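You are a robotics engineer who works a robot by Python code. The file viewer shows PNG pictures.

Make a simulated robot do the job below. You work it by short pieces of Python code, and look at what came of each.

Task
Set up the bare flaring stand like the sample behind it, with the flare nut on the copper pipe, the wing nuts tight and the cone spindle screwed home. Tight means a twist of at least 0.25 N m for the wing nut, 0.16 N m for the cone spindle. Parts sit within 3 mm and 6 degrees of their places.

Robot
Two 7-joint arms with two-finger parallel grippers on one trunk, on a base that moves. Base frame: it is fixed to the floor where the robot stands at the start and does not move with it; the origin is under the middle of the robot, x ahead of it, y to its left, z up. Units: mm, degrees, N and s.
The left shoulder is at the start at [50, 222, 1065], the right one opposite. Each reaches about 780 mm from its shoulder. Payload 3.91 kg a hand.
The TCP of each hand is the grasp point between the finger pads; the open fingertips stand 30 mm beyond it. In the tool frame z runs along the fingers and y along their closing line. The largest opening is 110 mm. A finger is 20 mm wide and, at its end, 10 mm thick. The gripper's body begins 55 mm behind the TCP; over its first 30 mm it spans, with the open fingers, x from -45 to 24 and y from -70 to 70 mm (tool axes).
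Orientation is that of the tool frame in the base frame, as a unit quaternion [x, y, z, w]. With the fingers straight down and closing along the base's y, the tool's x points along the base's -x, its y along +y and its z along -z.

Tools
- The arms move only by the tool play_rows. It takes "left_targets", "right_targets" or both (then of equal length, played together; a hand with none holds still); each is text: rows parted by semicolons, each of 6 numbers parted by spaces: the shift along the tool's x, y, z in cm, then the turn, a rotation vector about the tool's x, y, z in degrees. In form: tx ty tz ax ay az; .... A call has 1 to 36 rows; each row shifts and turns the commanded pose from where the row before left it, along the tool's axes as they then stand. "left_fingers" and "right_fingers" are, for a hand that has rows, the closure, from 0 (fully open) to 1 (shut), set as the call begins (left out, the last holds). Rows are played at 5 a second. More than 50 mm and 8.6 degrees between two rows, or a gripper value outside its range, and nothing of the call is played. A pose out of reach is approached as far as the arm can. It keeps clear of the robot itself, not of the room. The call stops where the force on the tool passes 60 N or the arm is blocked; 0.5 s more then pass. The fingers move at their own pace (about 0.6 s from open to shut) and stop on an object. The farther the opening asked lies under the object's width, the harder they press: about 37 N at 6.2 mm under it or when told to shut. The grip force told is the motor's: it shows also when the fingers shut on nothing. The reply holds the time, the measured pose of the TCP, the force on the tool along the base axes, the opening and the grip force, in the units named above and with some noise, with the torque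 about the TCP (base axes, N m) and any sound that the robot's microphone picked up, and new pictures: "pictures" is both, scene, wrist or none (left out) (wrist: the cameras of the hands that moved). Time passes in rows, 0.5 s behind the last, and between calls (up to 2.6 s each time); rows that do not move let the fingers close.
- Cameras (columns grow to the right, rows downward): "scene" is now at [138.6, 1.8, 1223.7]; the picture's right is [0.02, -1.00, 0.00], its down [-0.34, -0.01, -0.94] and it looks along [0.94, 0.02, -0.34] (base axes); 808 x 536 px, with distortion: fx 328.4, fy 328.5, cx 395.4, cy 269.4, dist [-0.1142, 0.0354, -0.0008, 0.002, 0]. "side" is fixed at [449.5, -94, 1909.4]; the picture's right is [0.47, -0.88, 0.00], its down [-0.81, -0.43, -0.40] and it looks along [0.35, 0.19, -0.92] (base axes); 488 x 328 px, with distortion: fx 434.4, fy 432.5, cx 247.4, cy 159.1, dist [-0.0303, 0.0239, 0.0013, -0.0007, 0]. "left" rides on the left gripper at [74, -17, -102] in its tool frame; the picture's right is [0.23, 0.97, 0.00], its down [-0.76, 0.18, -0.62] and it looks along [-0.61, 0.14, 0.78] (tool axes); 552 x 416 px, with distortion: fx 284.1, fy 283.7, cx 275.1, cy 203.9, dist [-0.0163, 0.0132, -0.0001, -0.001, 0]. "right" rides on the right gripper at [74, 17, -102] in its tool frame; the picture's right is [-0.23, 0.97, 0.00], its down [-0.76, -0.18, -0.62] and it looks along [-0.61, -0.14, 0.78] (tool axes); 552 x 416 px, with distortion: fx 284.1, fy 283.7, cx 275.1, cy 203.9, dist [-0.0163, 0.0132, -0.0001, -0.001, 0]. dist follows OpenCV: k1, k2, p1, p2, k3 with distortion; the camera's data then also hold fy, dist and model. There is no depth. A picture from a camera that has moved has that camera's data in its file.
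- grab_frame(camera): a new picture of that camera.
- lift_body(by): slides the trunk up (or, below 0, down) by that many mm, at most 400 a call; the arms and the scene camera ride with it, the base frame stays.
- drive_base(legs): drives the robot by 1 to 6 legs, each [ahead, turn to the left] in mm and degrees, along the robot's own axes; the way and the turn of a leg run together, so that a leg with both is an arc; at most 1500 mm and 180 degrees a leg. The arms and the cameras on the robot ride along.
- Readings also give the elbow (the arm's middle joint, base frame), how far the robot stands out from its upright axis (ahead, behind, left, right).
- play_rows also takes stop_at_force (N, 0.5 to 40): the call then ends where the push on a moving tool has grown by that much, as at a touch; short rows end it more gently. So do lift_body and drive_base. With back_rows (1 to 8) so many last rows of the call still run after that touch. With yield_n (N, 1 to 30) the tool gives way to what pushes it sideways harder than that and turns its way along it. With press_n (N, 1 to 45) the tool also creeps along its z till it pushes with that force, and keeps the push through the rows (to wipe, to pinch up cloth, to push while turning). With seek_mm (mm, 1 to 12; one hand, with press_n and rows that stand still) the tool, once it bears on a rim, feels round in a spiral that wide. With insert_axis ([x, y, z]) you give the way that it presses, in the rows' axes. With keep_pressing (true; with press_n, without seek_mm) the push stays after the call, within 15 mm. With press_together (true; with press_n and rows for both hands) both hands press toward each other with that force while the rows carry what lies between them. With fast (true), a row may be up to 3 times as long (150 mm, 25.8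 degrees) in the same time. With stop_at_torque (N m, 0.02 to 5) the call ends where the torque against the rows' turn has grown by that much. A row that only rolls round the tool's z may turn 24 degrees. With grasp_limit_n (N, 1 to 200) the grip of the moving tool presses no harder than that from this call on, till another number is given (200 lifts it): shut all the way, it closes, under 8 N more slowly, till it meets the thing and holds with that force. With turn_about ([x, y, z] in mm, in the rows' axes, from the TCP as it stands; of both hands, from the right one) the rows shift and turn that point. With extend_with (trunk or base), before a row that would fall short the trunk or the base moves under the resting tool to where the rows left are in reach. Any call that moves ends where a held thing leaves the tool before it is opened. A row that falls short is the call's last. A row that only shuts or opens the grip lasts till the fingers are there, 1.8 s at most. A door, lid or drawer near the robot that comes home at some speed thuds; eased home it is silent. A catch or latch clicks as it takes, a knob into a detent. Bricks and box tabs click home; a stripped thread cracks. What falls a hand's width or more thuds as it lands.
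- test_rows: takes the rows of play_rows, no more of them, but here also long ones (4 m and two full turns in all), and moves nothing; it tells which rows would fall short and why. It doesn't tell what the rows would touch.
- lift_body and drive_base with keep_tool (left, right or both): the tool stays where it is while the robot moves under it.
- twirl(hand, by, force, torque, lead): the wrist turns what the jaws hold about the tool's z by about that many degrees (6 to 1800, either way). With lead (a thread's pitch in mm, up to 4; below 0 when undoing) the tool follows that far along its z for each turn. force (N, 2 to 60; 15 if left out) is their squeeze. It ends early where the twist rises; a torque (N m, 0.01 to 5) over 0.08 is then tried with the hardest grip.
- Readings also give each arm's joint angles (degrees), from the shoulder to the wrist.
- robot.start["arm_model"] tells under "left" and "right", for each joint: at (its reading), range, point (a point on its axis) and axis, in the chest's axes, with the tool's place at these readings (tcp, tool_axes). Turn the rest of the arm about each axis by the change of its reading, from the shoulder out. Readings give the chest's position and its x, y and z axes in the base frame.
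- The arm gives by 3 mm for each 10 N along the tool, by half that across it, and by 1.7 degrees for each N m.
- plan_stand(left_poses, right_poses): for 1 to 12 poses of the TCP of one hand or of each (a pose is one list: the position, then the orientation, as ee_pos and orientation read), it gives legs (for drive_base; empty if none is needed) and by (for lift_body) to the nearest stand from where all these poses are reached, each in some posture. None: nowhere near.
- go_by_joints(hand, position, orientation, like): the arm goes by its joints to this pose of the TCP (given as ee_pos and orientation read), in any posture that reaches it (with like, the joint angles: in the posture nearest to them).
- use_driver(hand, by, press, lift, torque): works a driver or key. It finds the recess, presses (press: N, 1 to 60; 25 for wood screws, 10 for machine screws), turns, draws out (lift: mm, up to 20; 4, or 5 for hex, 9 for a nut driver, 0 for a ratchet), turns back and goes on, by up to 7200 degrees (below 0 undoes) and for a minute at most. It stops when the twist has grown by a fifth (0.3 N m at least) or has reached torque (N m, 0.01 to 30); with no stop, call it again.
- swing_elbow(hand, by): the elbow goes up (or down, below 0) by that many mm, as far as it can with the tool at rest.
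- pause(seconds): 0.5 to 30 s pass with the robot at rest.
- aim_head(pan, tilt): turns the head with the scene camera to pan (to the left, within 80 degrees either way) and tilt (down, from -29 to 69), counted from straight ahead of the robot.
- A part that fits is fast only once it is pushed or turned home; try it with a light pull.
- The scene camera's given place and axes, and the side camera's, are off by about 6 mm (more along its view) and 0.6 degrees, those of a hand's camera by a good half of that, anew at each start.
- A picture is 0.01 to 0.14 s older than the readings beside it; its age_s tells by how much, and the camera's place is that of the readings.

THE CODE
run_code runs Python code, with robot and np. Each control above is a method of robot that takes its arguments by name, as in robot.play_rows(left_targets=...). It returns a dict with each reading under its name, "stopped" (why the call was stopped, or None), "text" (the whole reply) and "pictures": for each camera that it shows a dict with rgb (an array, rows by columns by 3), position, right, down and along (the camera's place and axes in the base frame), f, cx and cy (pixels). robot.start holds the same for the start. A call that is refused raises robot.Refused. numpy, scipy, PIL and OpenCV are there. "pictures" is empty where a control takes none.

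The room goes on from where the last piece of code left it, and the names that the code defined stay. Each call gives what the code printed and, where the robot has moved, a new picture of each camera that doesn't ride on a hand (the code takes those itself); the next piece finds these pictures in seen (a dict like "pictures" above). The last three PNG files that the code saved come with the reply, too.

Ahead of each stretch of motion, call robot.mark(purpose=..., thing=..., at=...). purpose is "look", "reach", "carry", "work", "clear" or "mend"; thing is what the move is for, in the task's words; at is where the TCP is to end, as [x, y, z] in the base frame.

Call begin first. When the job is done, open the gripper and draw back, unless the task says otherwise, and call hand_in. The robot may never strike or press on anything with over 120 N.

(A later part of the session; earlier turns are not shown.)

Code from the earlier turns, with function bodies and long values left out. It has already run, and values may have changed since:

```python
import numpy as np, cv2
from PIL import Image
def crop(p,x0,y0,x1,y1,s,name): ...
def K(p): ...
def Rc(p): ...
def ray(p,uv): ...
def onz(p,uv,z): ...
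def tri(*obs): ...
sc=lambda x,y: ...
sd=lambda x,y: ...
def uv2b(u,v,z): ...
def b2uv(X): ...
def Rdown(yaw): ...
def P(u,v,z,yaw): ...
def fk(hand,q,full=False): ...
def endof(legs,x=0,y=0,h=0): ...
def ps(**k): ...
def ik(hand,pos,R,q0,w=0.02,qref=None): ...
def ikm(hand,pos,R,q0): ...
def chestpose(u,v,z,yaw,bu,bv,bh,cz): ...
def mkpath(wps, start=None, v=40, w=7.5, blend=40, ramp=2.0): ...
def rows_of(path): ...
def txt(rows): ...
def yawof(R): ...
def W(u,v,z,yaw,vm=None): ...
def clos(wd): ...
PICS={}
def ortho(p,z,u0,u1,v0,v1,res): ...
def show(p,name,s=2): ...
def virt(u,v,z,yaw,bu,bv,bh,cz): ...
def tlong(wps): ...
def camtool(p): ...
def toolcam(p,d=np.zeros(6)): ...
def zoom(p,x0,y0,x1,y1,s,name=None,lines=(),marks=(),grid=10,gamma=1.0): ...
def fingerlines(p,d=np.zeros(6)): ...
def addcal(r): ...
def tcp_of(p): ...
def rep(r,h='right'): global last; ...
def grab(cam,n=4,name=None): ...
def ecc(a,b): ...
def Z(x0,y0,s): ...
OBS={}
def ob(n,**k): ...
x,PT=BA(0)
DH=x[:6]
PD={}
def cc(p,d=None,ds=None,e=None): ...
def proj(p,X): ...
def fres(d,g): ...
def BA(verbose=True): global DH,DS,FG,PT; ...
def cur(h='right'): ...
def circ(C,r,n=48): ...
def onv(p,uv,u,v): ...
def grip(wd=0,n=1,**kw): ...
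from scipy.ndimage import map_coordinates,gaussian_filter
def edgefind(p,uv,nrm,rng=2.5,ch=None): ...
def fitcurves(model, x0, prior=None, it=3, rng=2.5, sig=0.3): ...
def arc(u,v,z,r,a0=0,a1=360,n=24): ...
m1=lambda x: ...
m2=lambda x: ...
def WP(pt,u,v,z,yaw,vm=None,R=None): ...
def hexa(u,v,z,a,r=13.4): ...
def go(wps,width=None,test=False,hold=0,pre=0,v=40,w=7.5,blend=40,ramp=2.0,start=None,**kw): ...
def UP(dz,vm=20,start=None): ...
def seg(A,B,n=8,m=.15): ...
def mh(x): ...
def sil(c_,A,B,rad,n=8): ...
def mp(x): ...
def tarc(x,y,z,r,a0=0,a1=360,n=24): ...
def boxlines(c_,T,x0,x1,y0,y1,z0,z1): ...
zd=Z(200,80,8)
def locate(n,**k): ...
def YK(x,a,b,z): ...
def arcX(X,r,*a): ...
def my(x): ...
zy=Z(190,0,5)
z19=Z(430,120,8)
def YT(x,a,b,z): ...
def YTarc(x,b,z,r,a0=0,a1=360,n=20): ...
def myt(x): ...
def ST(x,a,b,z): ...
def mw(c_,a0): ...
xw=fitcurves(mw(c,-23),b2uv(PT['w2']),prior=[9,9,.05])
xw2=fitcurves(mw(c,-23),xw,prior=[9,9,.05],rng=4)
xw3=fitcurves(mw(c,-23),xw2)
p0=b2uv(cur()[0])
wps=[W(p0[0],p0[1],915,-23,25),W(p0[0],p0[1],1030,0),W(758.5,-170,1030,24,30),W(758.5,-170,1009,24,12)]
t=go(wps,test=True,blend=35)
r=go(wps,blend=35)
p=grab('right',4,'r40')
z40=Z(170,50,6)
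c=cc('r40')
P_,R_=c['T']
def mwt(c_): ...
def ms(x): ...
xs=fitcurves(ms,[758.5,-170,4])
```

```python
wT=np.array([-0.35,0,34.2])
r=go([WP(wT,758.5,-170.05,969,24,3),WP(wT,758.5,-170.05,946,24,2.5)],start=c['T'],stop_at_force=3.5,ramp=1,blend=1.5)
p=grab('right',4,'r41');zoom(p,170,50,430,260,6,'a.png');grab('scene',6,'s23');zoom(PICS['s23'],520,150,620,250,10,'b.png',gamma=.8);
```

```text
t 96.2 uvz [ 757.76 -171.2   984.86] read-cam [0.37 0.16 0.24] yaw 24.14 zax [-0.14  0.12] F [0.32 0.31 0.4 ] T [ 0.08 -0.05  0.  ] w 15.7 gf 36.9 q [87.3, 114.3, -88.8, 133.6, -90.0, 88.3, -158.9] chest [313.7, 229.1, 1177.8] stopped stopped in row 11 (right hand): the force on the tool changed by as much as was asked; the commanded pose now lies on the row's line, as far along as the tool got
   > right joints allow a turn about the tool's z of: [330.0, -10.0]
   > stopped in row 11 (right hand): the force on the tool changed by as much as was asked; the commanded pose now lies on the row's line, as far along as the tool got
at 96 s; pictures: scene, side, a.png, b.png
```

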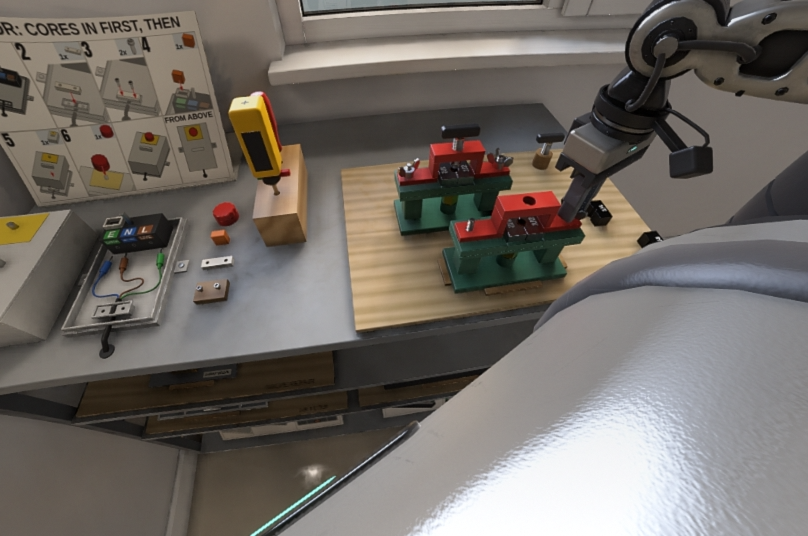

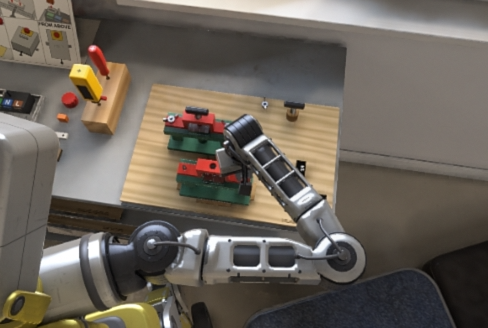

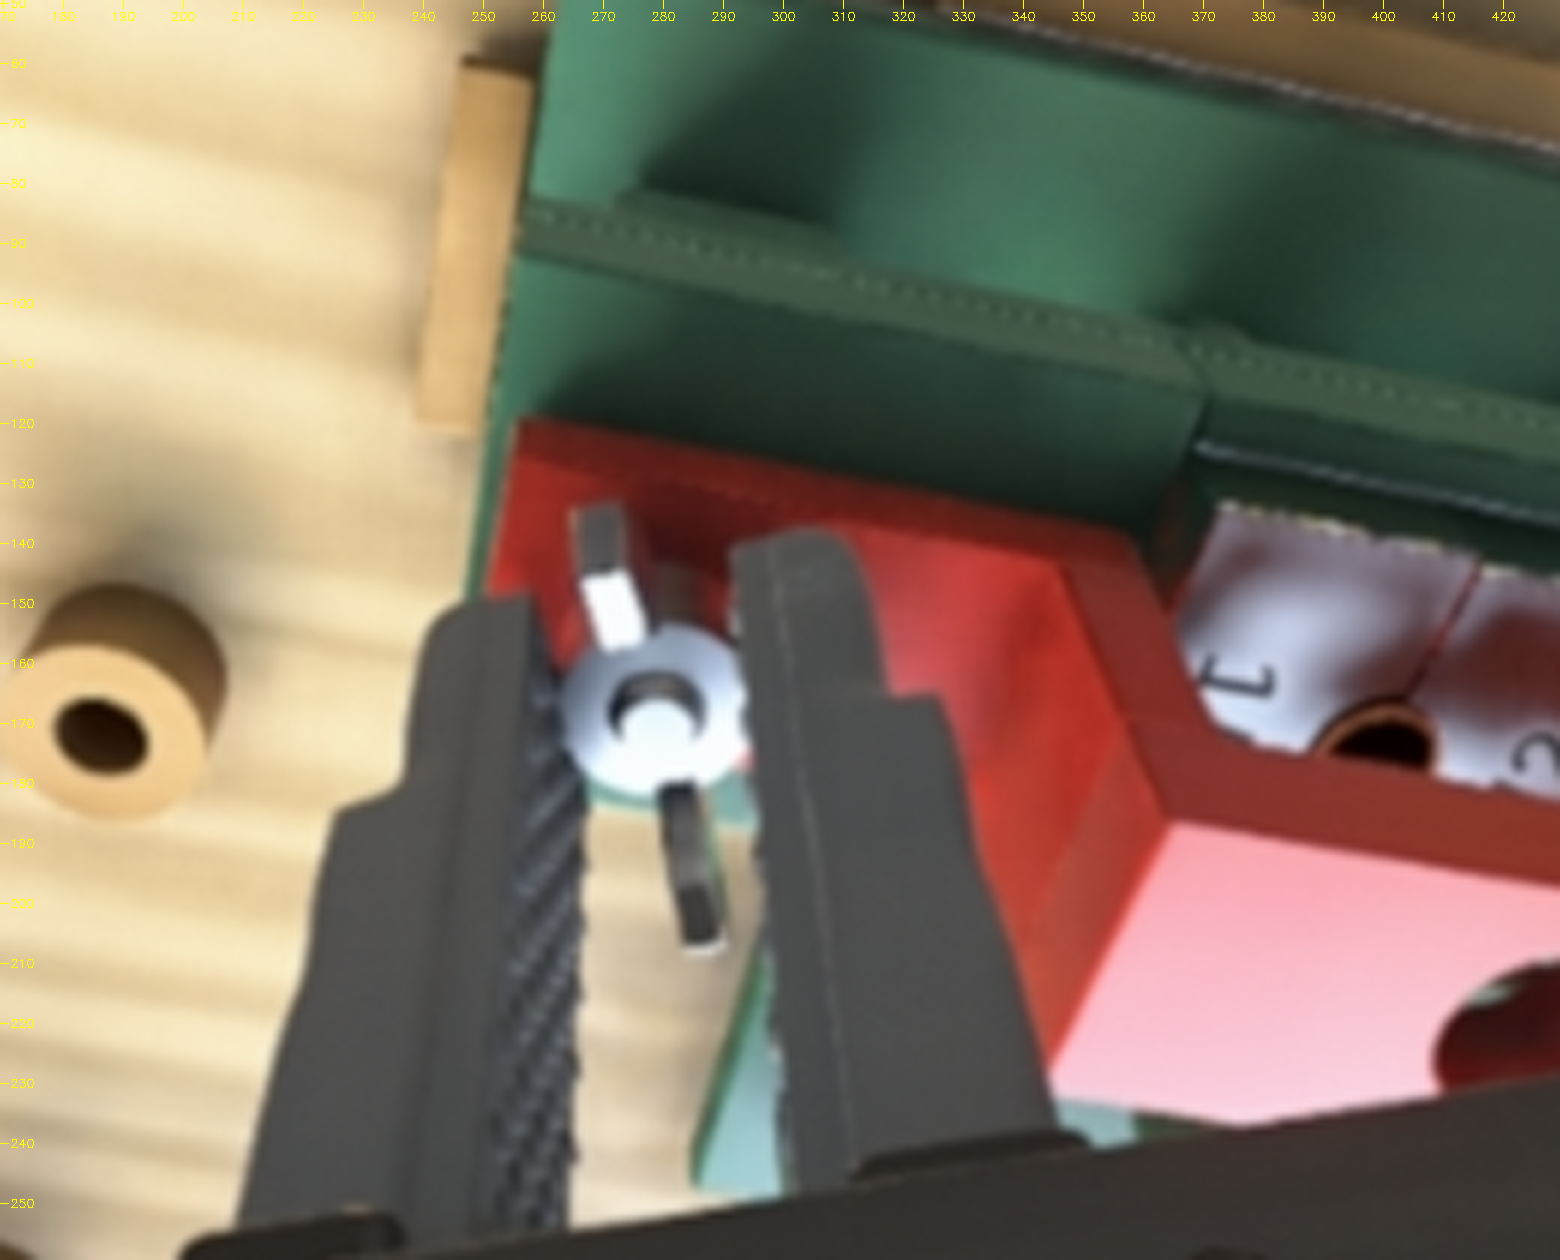

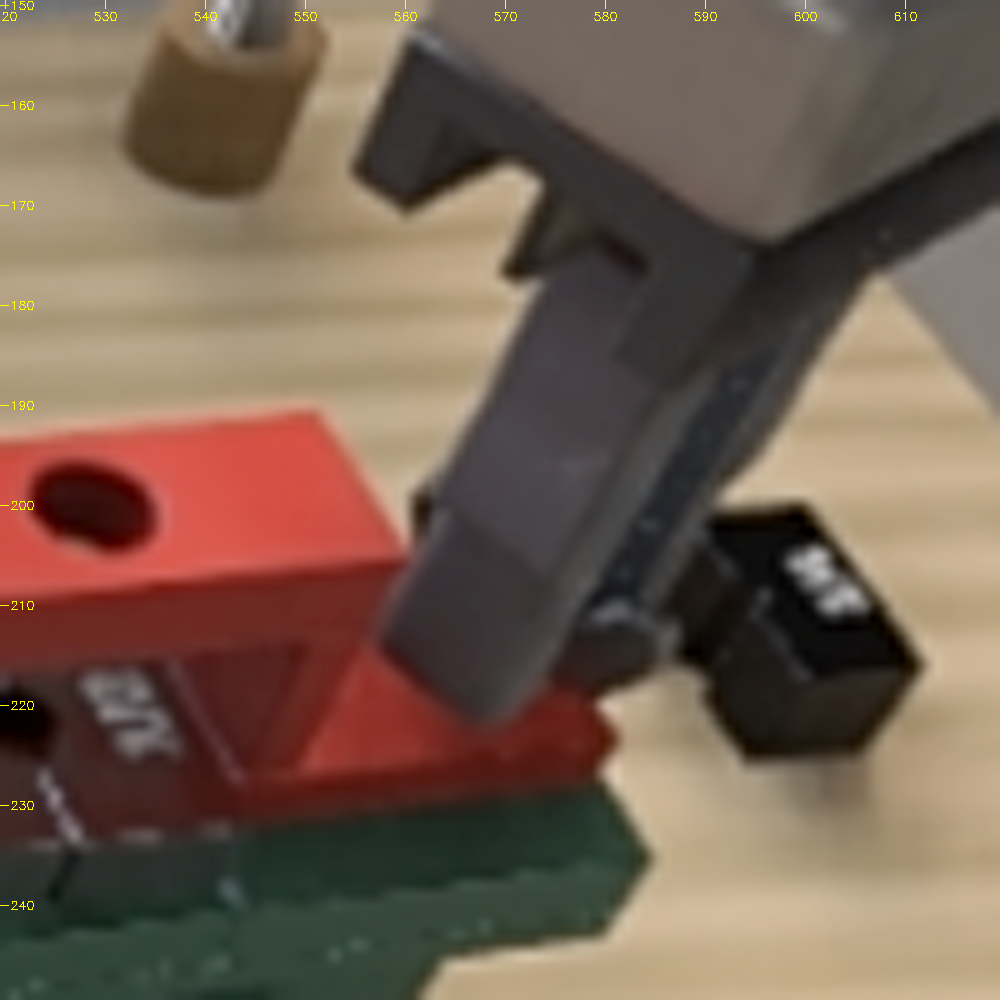

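```python
def rollrows(a,w=22,ramp=1.2,dz=0):
    N=max(1,int(np.ceil(abs(a)/w)))
    while True:
        k=np.arange(N)+.5;wt=np.minimum(1,np.minimum(k,N-k)/ramp+.15) if ramp>0 else np.ones(N)
        if wt.sum()*w>=abs(a): break
        N+=1
    return [np.array([0,0,dz/10*f,0,0,a*f]) for f in wt/wt.sum()]
robot.mark(purpose="work",thing="wing nut",at=list(uv2b(758.5,-170,981)))
r=rep(robot.play_rows(right_targets=txt(rollrows(322,20)),press_n=4,stop_at_torque=0.2))
p=grab('right',4,'r42');zoom(p,170,50,430,260,6,'a.png');grab('scene',6,'s24');zoom(PICS['s24'],520,150,620,250,10,'b.png',gamma=.8);
```

```text
t 100.0 uvz [ 758.63 -170.97  983.61] read-cam [0.83 0.42 0.19] yaw -297.60 zax [0.02 0.22] F [1.77 2.66 4.5 ] T [-0.04 -0.12  0.04] w 15.7 gf 36.4 q [66.4, 115.9, -74.4, 133.6, -86.5, 78.6, 162.3] chest [313.4, 229.4, 1177.8] stopped None
   > right joints allow a turn about the tool's z of: [10.0, -330.0]
at 100 s; pictures: scene, side, a.png, b.png
```

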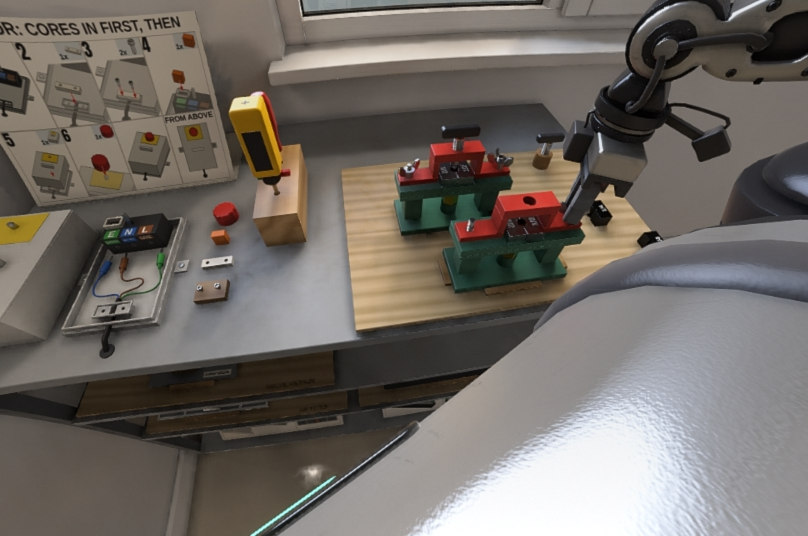

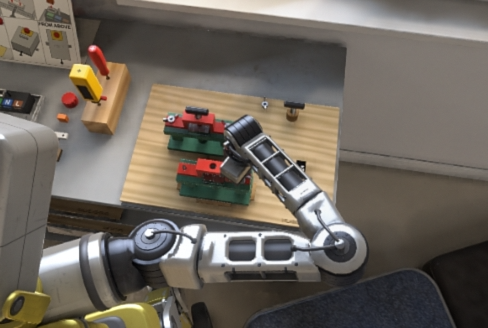

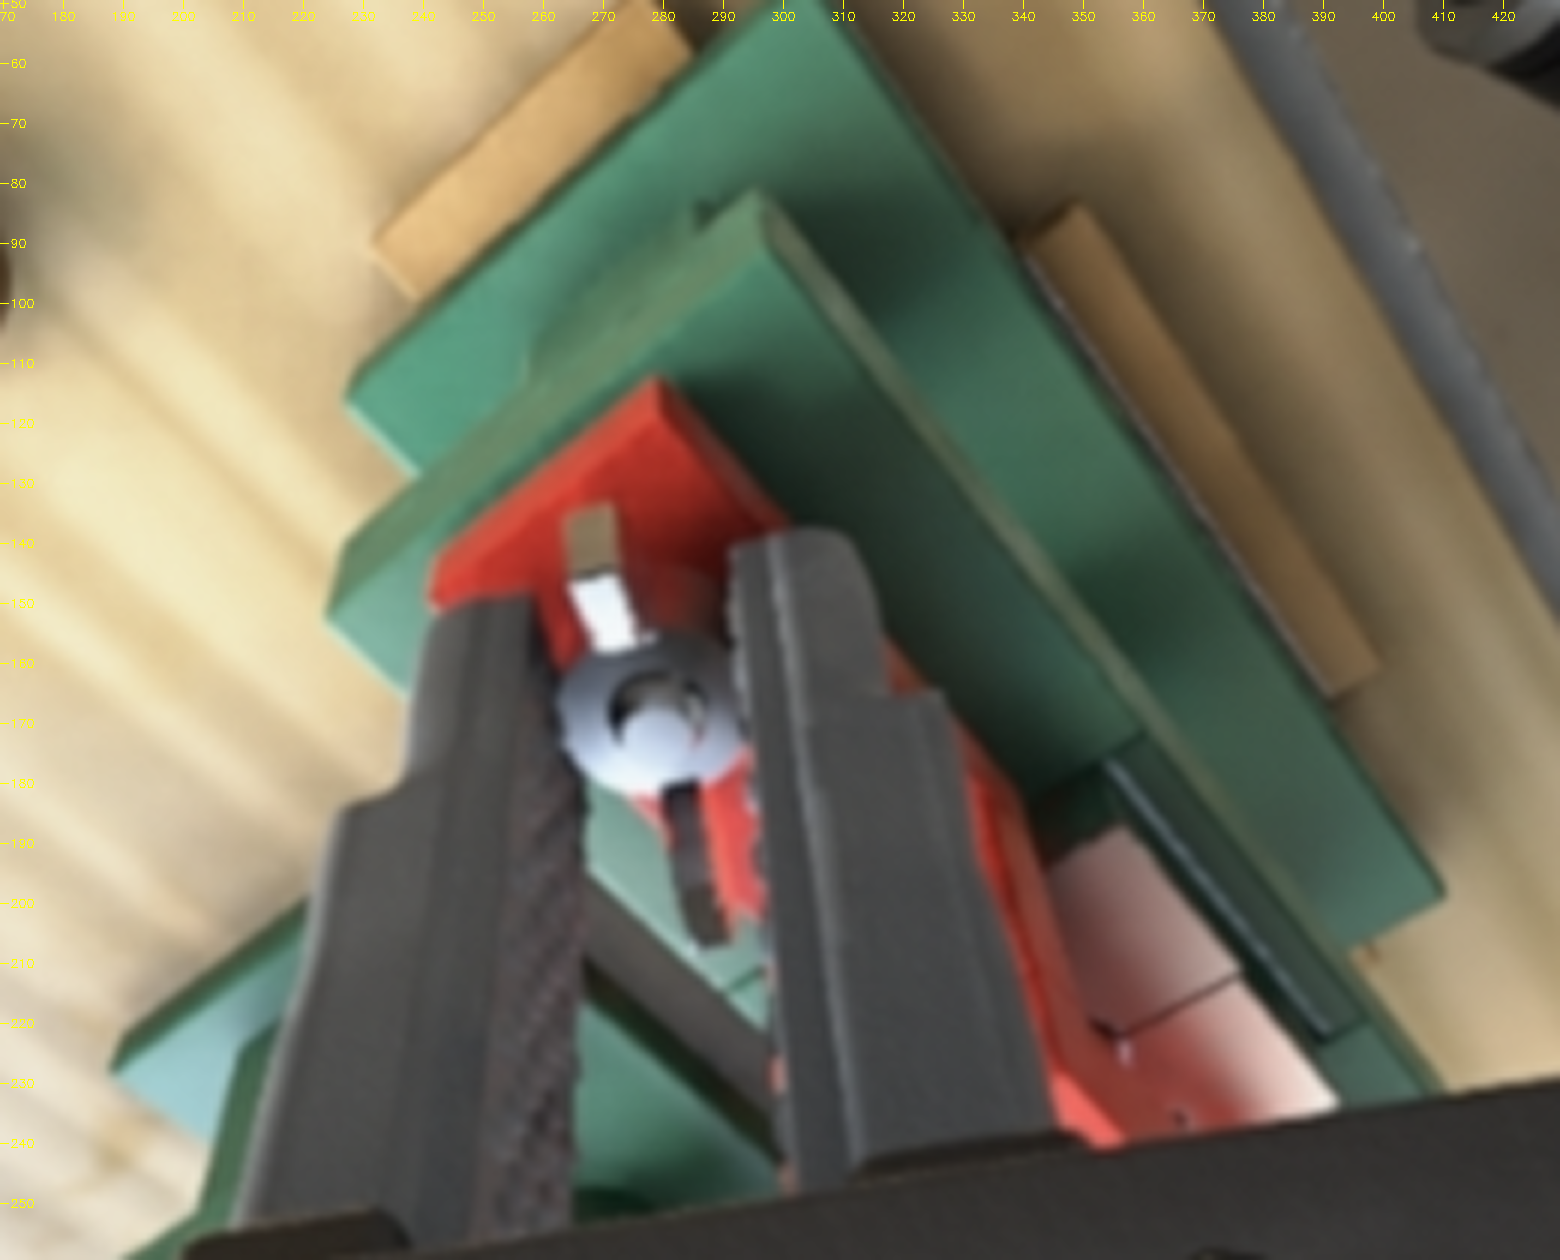

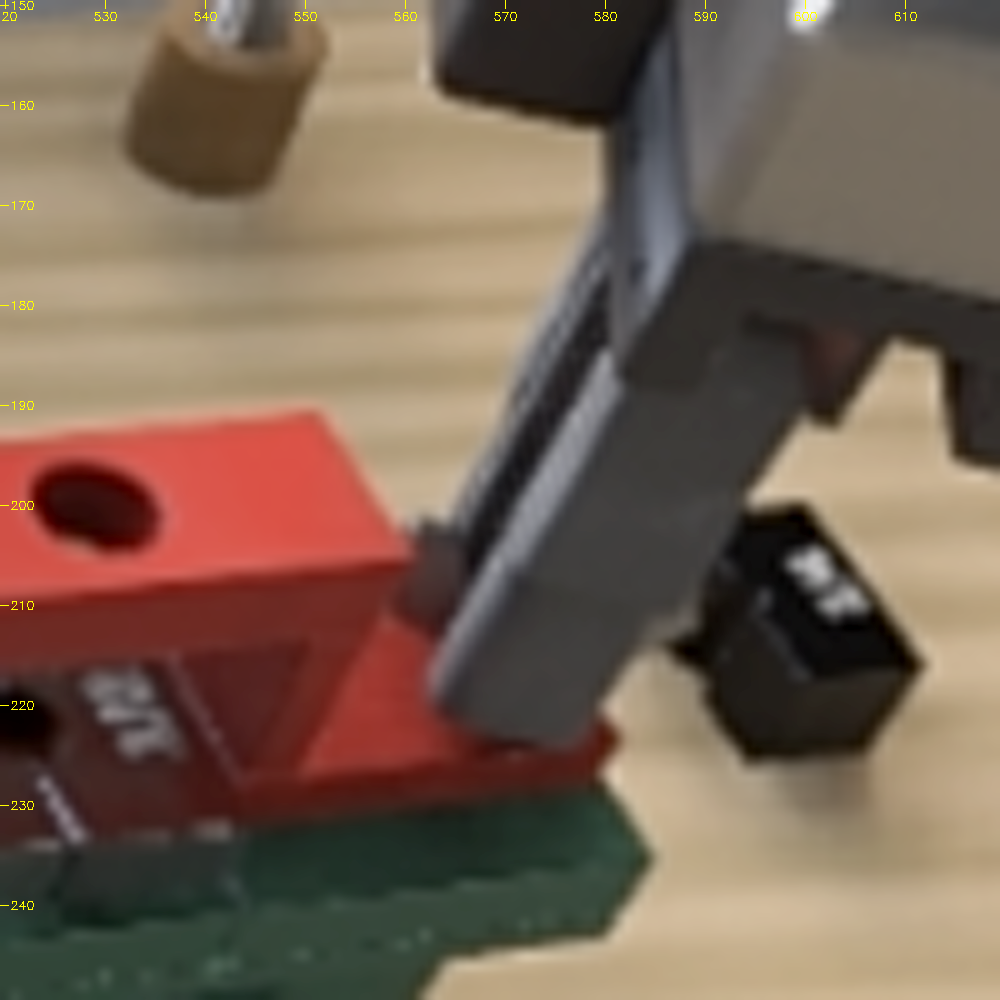

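```python
def regrip(back,lift=22,wd=28,d=(0,0,0),test=False):
    P_,R_=cur();t=R_.inv().apply(uv2b(d[0],d[1],0))/10
    rows=[np.array([0,0,0,0,0,0.]),np.array([t[0],t[1],-.04*lift,0,0,0]),np.array([0,0,-.06*lift,0,0,-8])]+rollrows(-(back-16),23.8,0)+[np.array([0,0,.012*lift,0,0,-8]),np.array([0,0,.048*lift,0,0,0]),np.array([0,0,.04*lift-d[2]/10,0,0,0])]
    t=robot.test_rows(right_targets=txt(rows))
    assert 'every row' in t['text'],t['text']
    return rep(robot.play_rows(right_targets=txt(rows),right_fingers=clos(wd)))
r=regrip(329,d=(.3,.6,1.2))
p=grab('right',4,'r43');zoom(p,170,50,430,260,6,'a.png');
```

```text
t 104.9 uvz [ 757.48 -172.15  983.06] read-cam [ 0.33 -0.68  0.64] yaw 31.17 zax [-0.03 -0.05] F [0.29 0.53 0.3 ] T [0.01 0.01 0.03] w 27.8 gf 0.1 q [75.4, 115.0, -80.8, 133.6, -88.3, 82.8, -166.2] chest [313.7, 229.0, 1178.2] stopped None
   > right joints allow a turn about the tool's z of: [330.0, 0.0]
at 105 s; pictures: scene, side, a.png
```

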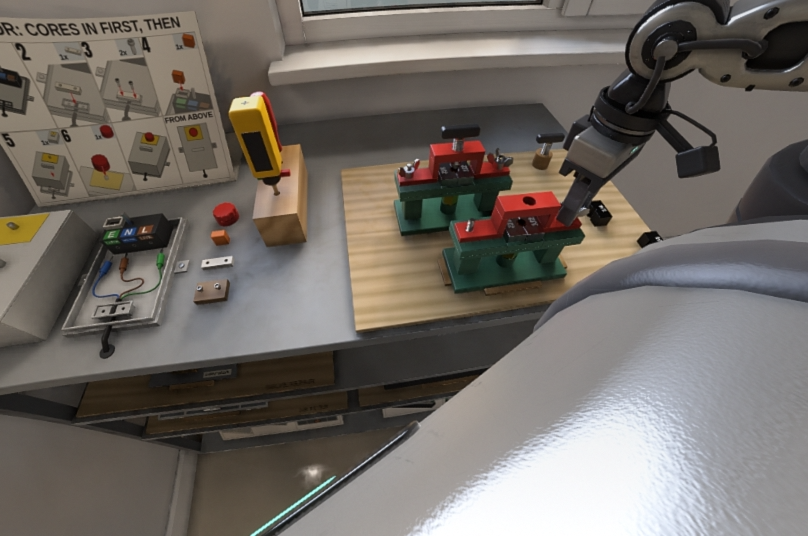

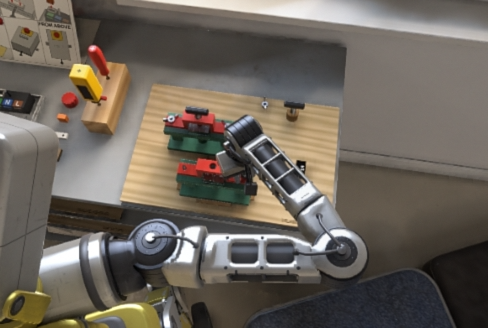

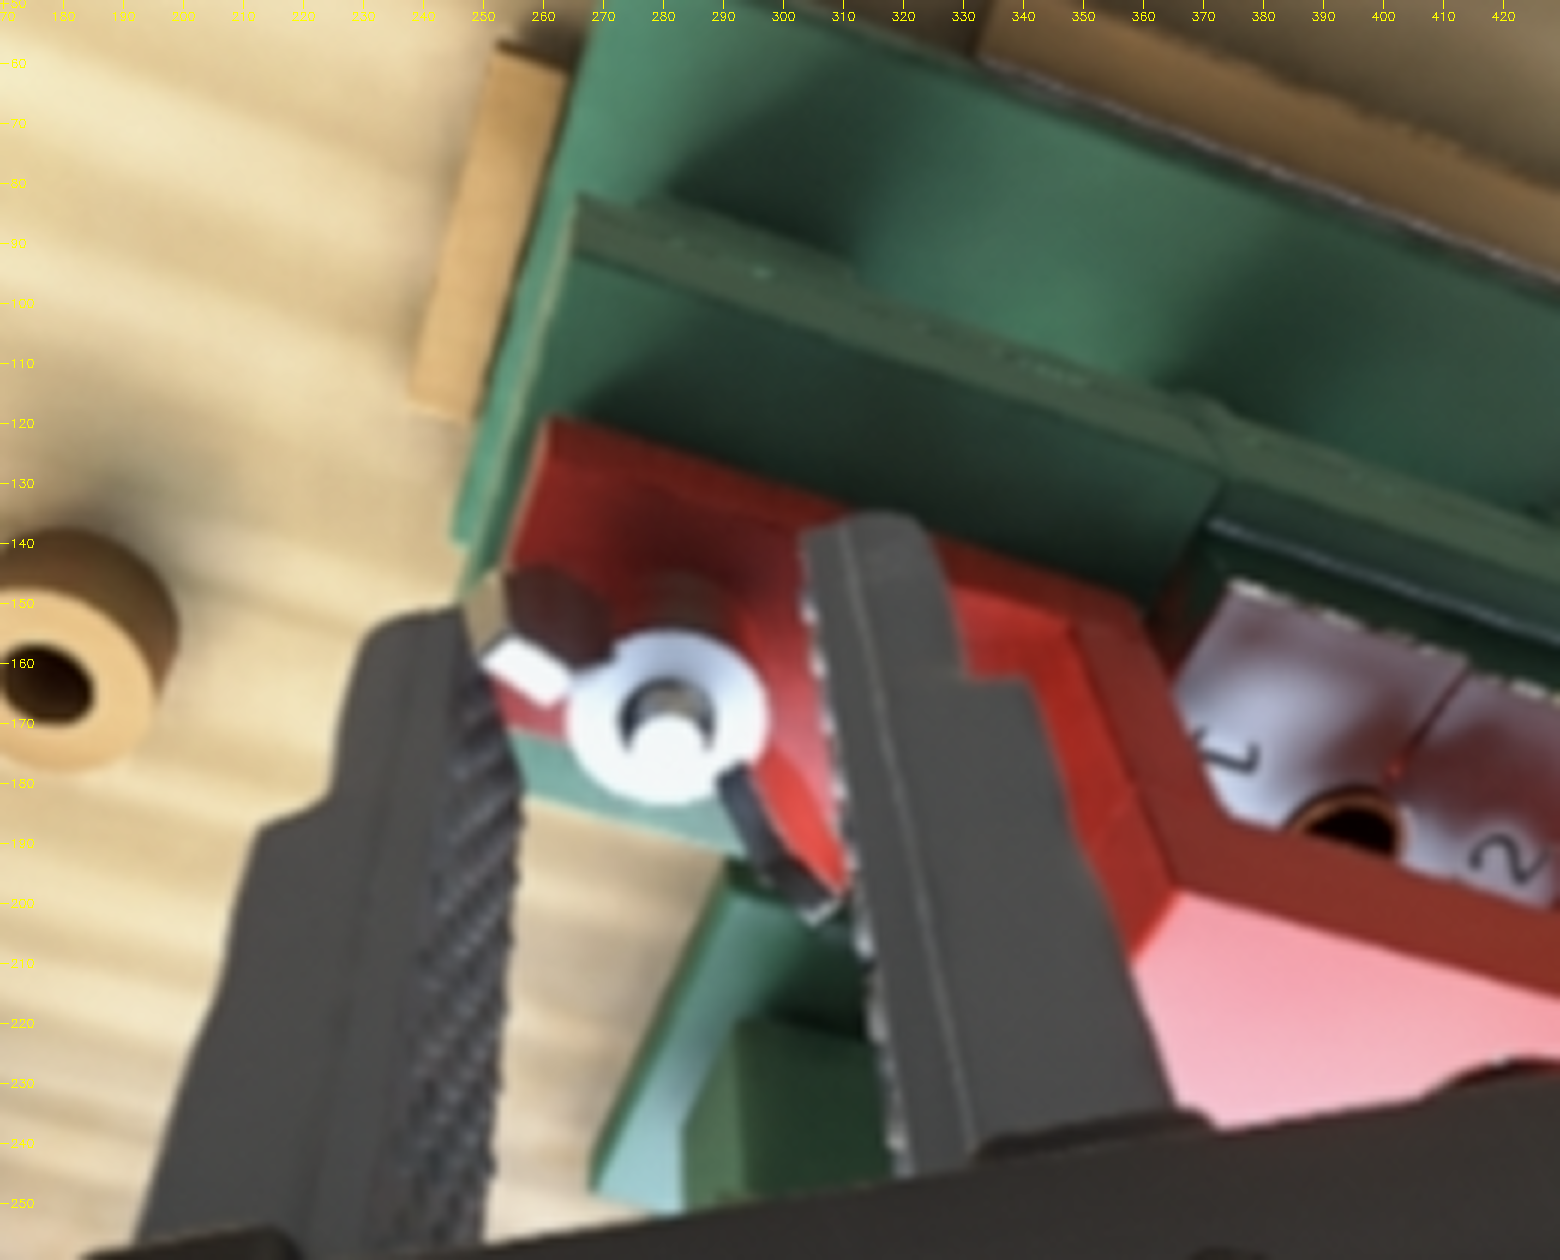

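```python
c41=locate('r41',tFR=z40(512,249),hold=z40(101,736),YFR=z40(1171,820),YBR=z40(1043,1095),eFR=z40(1208,392),YfFR=z40(511,451))
c=locate('r43',tFR=z40(574,247),hold=z40(46,685),YFR=z40(1180,888),eFR=z40(1223,474),YfFR=z40(541,449))
for c_,uv in ((c41,z40(657,712)),(c,z40(667,719))):
    P_,R_=c_['T'];print('stud in tool',R_.inv().apply(uv2b(758.5,-170.05,958)-P_),'hub top',onv(c_,uv,758.5,-170.05))
e=R_.inv().apply(uv2b(758.5,-170.05,958)-P_)
r=rep(robot.play_rows(right_targets=txt([[e[0]/10,e[1]/10,0,0,0,0]]),right_fingers=1))
r=rep(robot.play_rows(right_targets=txt(rollrows(330,20)),press_n=3,stop_at_torque=0.2))
p=grab('right',4,'r44');zoom(p,170,50,430,260,6,'a.png');
```

```text
r41 corr [ 1.26  1.3  -0.82] res [-0.13  0.06  0.15  0.05 -0.05  0.12 -0.04 -0.24 -0.14  0.08  0.29  0.09] [ 759.01 -169.9   984.04]
r43 corr [ 0.96  1.3  -0.15] res [ 0.28 -0.26 -0.99  0.14  0.17 -0.24 -0.25  0.09  1.02  0.23] [ 758.44 -170.85  982.91]
stud in tool [ 0.51 -0.01 26.04] hub top [ 758.49 -170.03  962.51]
stud in tool [-0.49  0.65 24.91] hub top [ 758.49 -170.01  961.17]
t 105.4 uvz [ 758.8  -170.55  983.32] read-cam [-0.14  0.17 -0.32] yaw 31.22 zax [-0.    0.09] F [-0.35 -0.41 -0.1 ] T [ 0.02 -0.01  0.01] w 14.8 gf 36.9 q [75.4, 114.9, -80.8, 133.7, -88.3, 82.8, -166.0] chest [313.7, 229.1, 1178.2] stopped None
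   > right joints allow a turn about the tool's z of: [330.0, 0.0]
t 109.5 uvz [ 757.89 -170.86  981.3 ] read-cam [ 0.14 -0.46  0.4 ] yaw -298.72 zax [0.07 0.16] F [ 0.72 -0.36  3.5 ] T [-0.02  0.06  0.03] w 14.8 gf 37.2 q [54.6, 117.5, -66.9, 133.6, -84.5, 72.7, 163.1] chest [313.5, 229.1, 1178.2] stopped None
   > right joints allow a turn about the tool's z of: [10.0, -330.0]
at 109 s; pictures: scene, side, a.png
```

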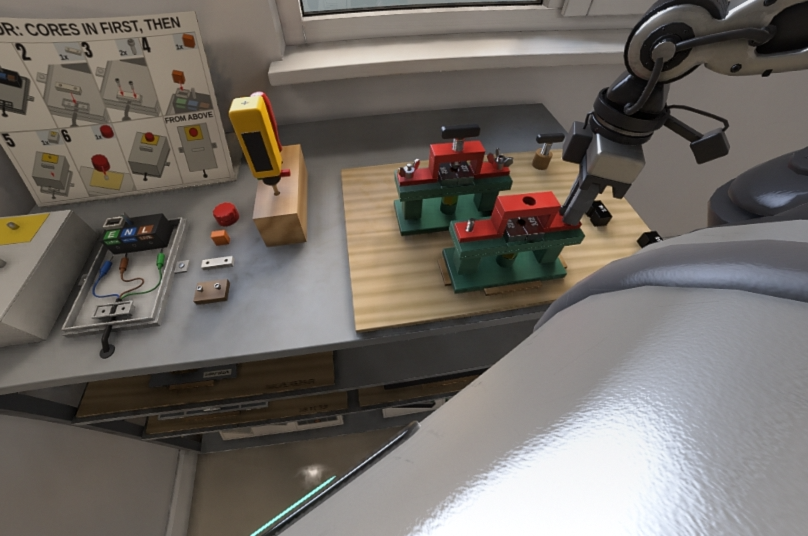

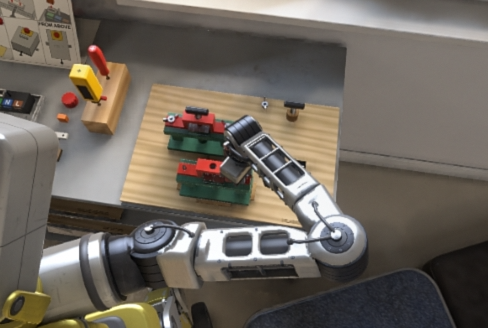

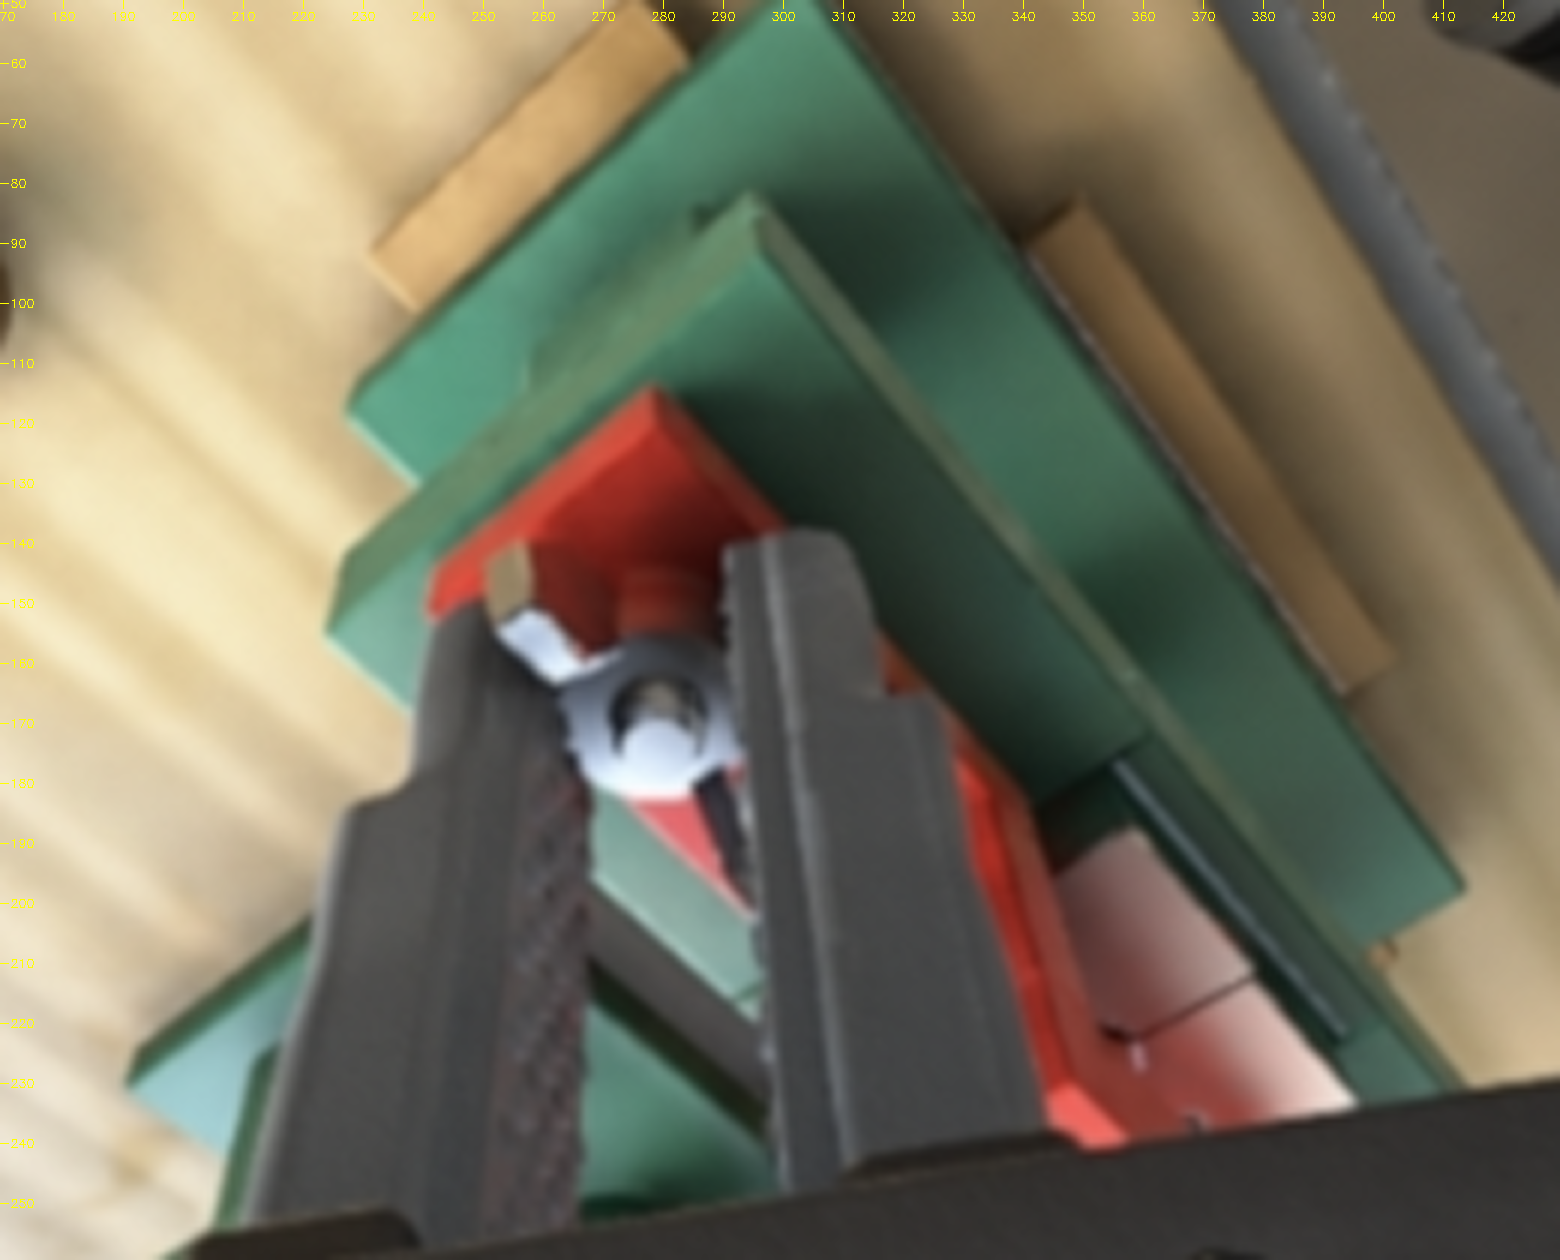

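```python
def hubfit(n,zt,x0=(0,0)):
    ct=toolcam(PICS[n],DH);best=None
    # coarse search, then fit, for the hub's top face
    im=gaussian_filter(PICS[n]['rgb'].astype(float),(.7,.7,0));G=np.sqrt(sum(np.gradient(im[...,k],axis=a)**2 for k in range(3) for a in (0,1)))**.6
    for dx in np.arange(-3,3.01,.25):
        for dy in np.arange(-3,3.01,.25):
            uv=proj(ct,np.r_[tarc(dx,dy,zt,8.5,0,350,36),tarc(dx,dy,zt,4.16,-100,100,12)]);s=map_coordinates(G,[uv[:,1],uv[:,0]],order=1).sum()
            if best is None or s>best[0]: best=(s,dx,dy)
    x=fitcurves(lambda x:[(ct,tarc(x[0],x[1],zt,8.5,0,350,36)),(ct,tarc(x[0],x[1],zt,4.16,-100,100,12))],best[1:],rng=1.5)
    return x,zoom(ct,230,120,330,220,6,None,[proj(ct,tarc(x[0],x[1],zt,8.5))])
print(hubfit('r43',21.74)[0])
r=regrip(228,d=(.3,.4,1.2))
p=grab('right',4,'r45');e,im=hubfit('r45',21.7);print(e)
assert np.abs(e).max()<2
r=rep(robot.play_rows(right_targets=txt([[e[0]/10*.7,e[1]/10,0,0,0,0]]),right_fingers=1))
r=rep(robot.play_rows(right_targets=txt(rollrows(229,20)),press_n=3,stop_at_torque=0.2))
p=grab('right',4,'r46');Image.fromarray(np.hstack([im,zoom(p,230,120,330,220,6)])).save('a.png')
```

```text
[-0.65  0.71]
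t 113.1 uvz [ 757.7  -169.83  981.26] read-cam [ 0.15 -0.47  0.14] yaw -70.49 zax [-0.3   0.17] F [ 0.47 -0.16 -0.2 ] T [ 0.03 -0.    0.  ] w 27.6 gf 0.1 q [64.0, 115.7, -73.1, 133.6, -86.4, 77.6, -64.4] chest [313.0, 228.5, 1178.7] stopped None
   > right joints allow a turn about the tool's z of: [230.0, -100.0]
[-0.66 -0.18]
t 113.6 uvz [ 757.78 -169.97  981.45] read-cam [ 0.13 -0.46  0.15] yaw -70.49 zax [-0.3   0.25] F [-3.08  1.81 -0.2 ] T [-0.02 -0.02 -0.05] w 15.0 gf 36.7 q [64.0, 115.7, -73.1, 133.4, -86.2, 77.6, -64.6] chest [312.8, 228.7, 1178.7] stopped None
   > right joints allow a turn about the tool's z of: [230.0, -100.0]
t 116.7 uvz [ 758.37 -171.33  980.94] read-cam [-0.18  0.17 -0.14] yaw -299.95 zax [-0.13  0.03] F [ 0.15 -2.91  3.  ] T [ 0.06 -0.04  0.03] w 14.9 gf 37.0 q [49.5, 118.5, -63.7, 133.6, -83.6, 70.2, 164.3] chest [312.8, 228.4, 1178.7] stopped None
   > right joints allow a turn about the tool's z of: [10.0, -330.0]
at 117 s; pictures: scene, side, a.png
```

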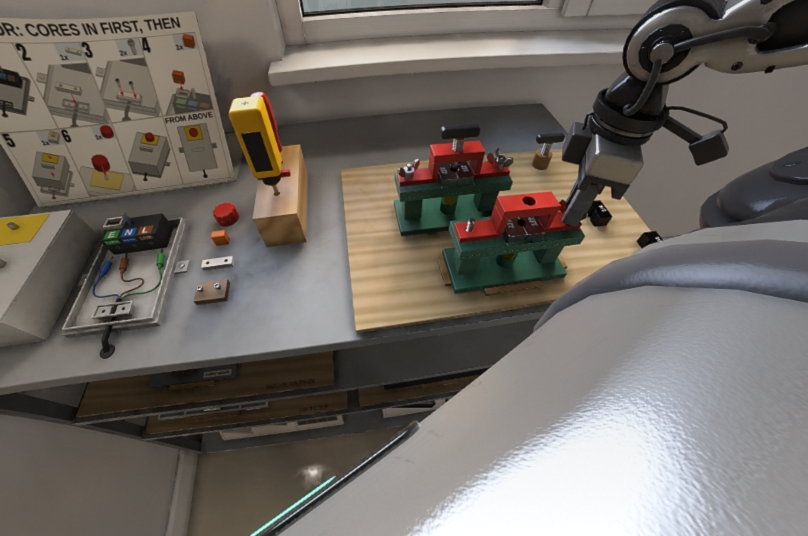

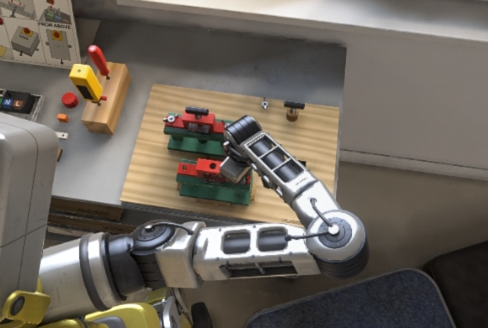

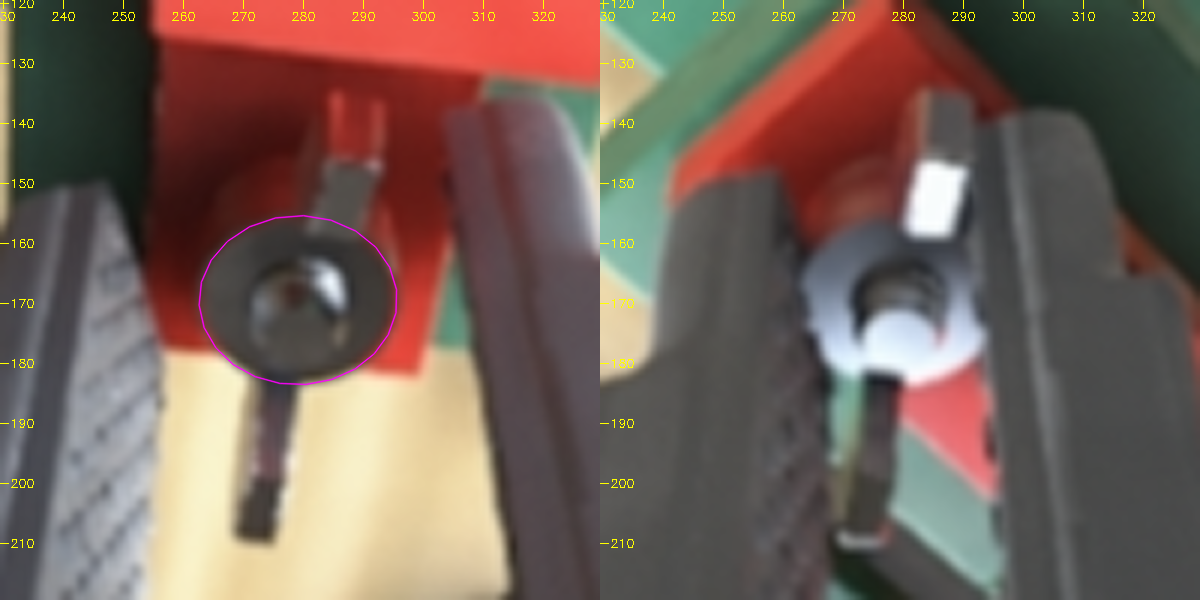

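```python
r=regrip(330,d=(0,0,1.0))
p=grab('right',4,'r47');e,im=hubfit('r47',21.7);print(e)
assert np.abs(e).max()<2.5
r=rep(robot.play_rows(right_targets=txt([[e[0]/10*.7,e[1]/10,0,0,0,0]]),right_fingers=1))
rows=[[0,0,0,0,0,a] for a in [10,18,18,18,18,15,13]+[10]*22]
r=rep(robot.play_rows(right_targets=txt(rows),press_n=3,stop_at_torque=0.3))
p=grab('right',4,'r48');Image.fromarray(np.hstack([im,zoom(p,230,120,330,220,6)])).save('a.png')
```

```text
t 121.4 uvz [ 758.04 -171.34  980.84] read-cam [ 0.55 -0.17 -0.14] yaw 30.38 zax [-0.2  -0.03] F [ 0.88 -0.2  -0.5 ] T [-0.   -0.01 -0.04] w 27.8 gf 0.1 q [63.1, 115.9, -72.6, 133.5, -86.4, 77.2, -165.6] chest [313.0, 228.5, 1178.2] stopped None
   > right joints allow a turn about the tool's z of: [340.0, 0.0]
[-0.36  0.76]
t 121.9 uvz [ 758.35 -170.48  981.15] read-cam [-0.03 -0.3  -0.15] yaw 30.34 zax [-0.22 -0.04] F [-2.48 -0.73  0.7 ] T [ 0.08 -0.02 -0.02] w 15.5 gf 36.7 q [63.1, 115.8, -72.5, 133.5, -86.3, 77.3, -165.4] chest [312.9, 228.4, 1178.2] stopped None
   > right joints allow a turn about the tool's z of: [330.0, 0.0]
t 128.1 uvz [ 758.46 -170.15  979.15] read-cam [ 0.74 -0.84  0.25] yaw -299.66 zax [-0.12  0.07] F [ 1.1  -0.49  1.5 ] T [-0.02  0.02  0.08] w 14.9 gf 36.8 q [42.1, 120.3, -59.3, 133.6, -81.9, 65.8, 163.5] chest [312.8, 228.6, 1178.2] stopped None
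   > right joints allow a turn about the tool's z of: [10.0, -330.0]
at 128 s; pictures: scene, side, a.png
```

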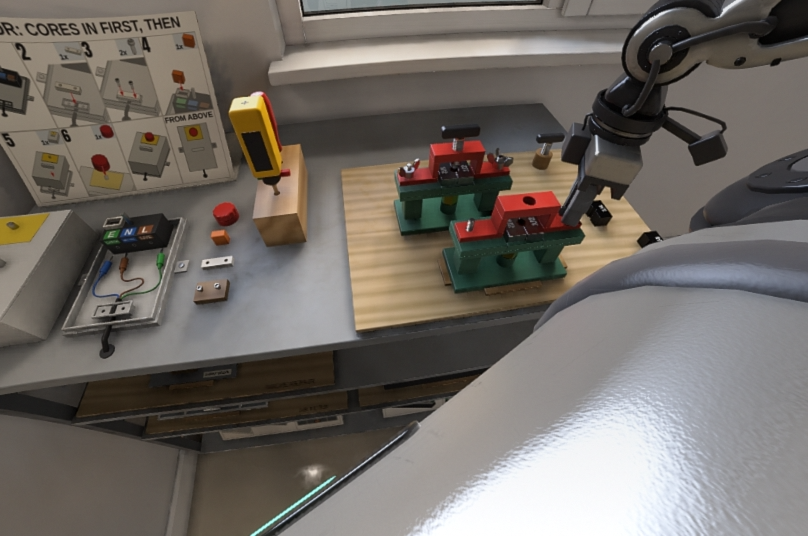

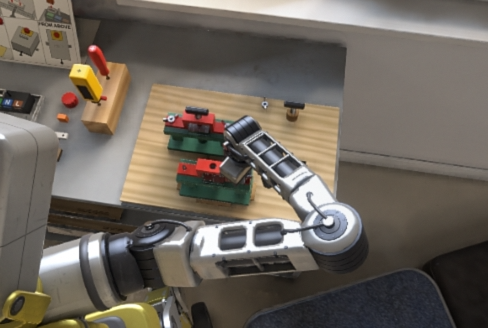

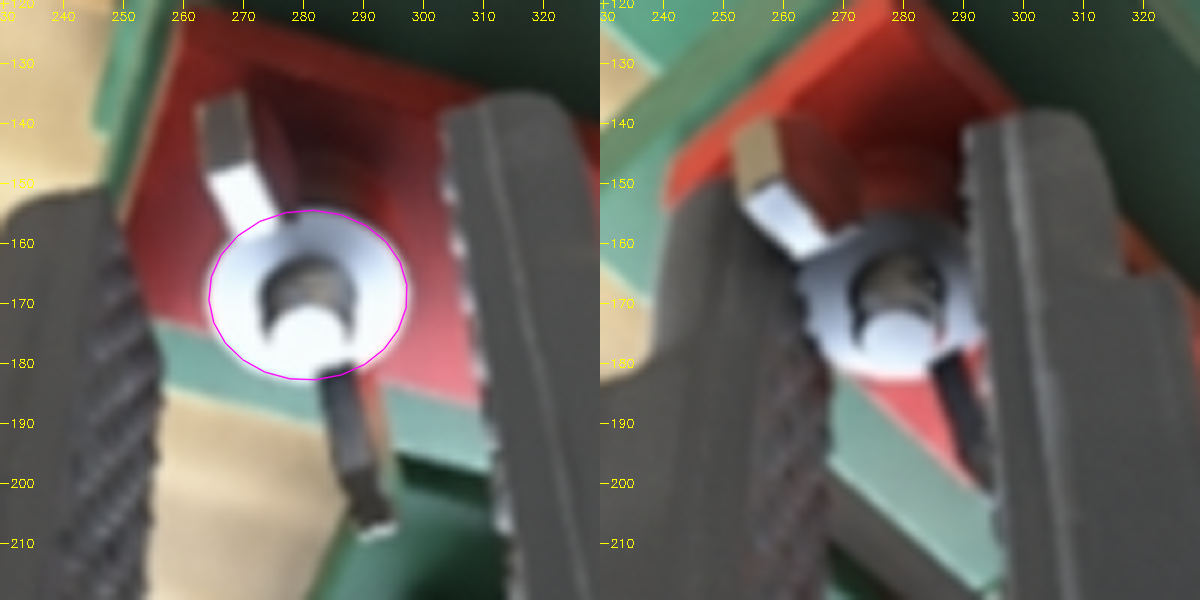

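```python
r=rep(robot.play_rows(right_targets=txt([[0,0,0,0,0,2]]*4),stop_at_torque=0.3))
p=grab('right',4,'r49');Image.fromarray(np.hstack([zoom(PICS['r48'],230,120,330,220,6),zoom(p,230,120,330,220,6)])).save('a.png')
```

```text
t 129.2 uvz [ 758.96 -170.84  979.16] read-cam [ 0.24 -0.14  0.14] yaw 52.30 zax [-0.01  0.05] F [ 0.38 -0.13  2.2 ] T [-0.02  0.01  0.03] w 14.9 gf 37.5 q [41.5, 120.5, -59.0, 133.6, -81.8, 65.4, 171.5] chest [312.9, 228.6, 1178.2] stopped None
   > right joints allow a turn about the tool's z of: [0.0, -340.0]
at 129 s; pictures: scene, side, a.png
```

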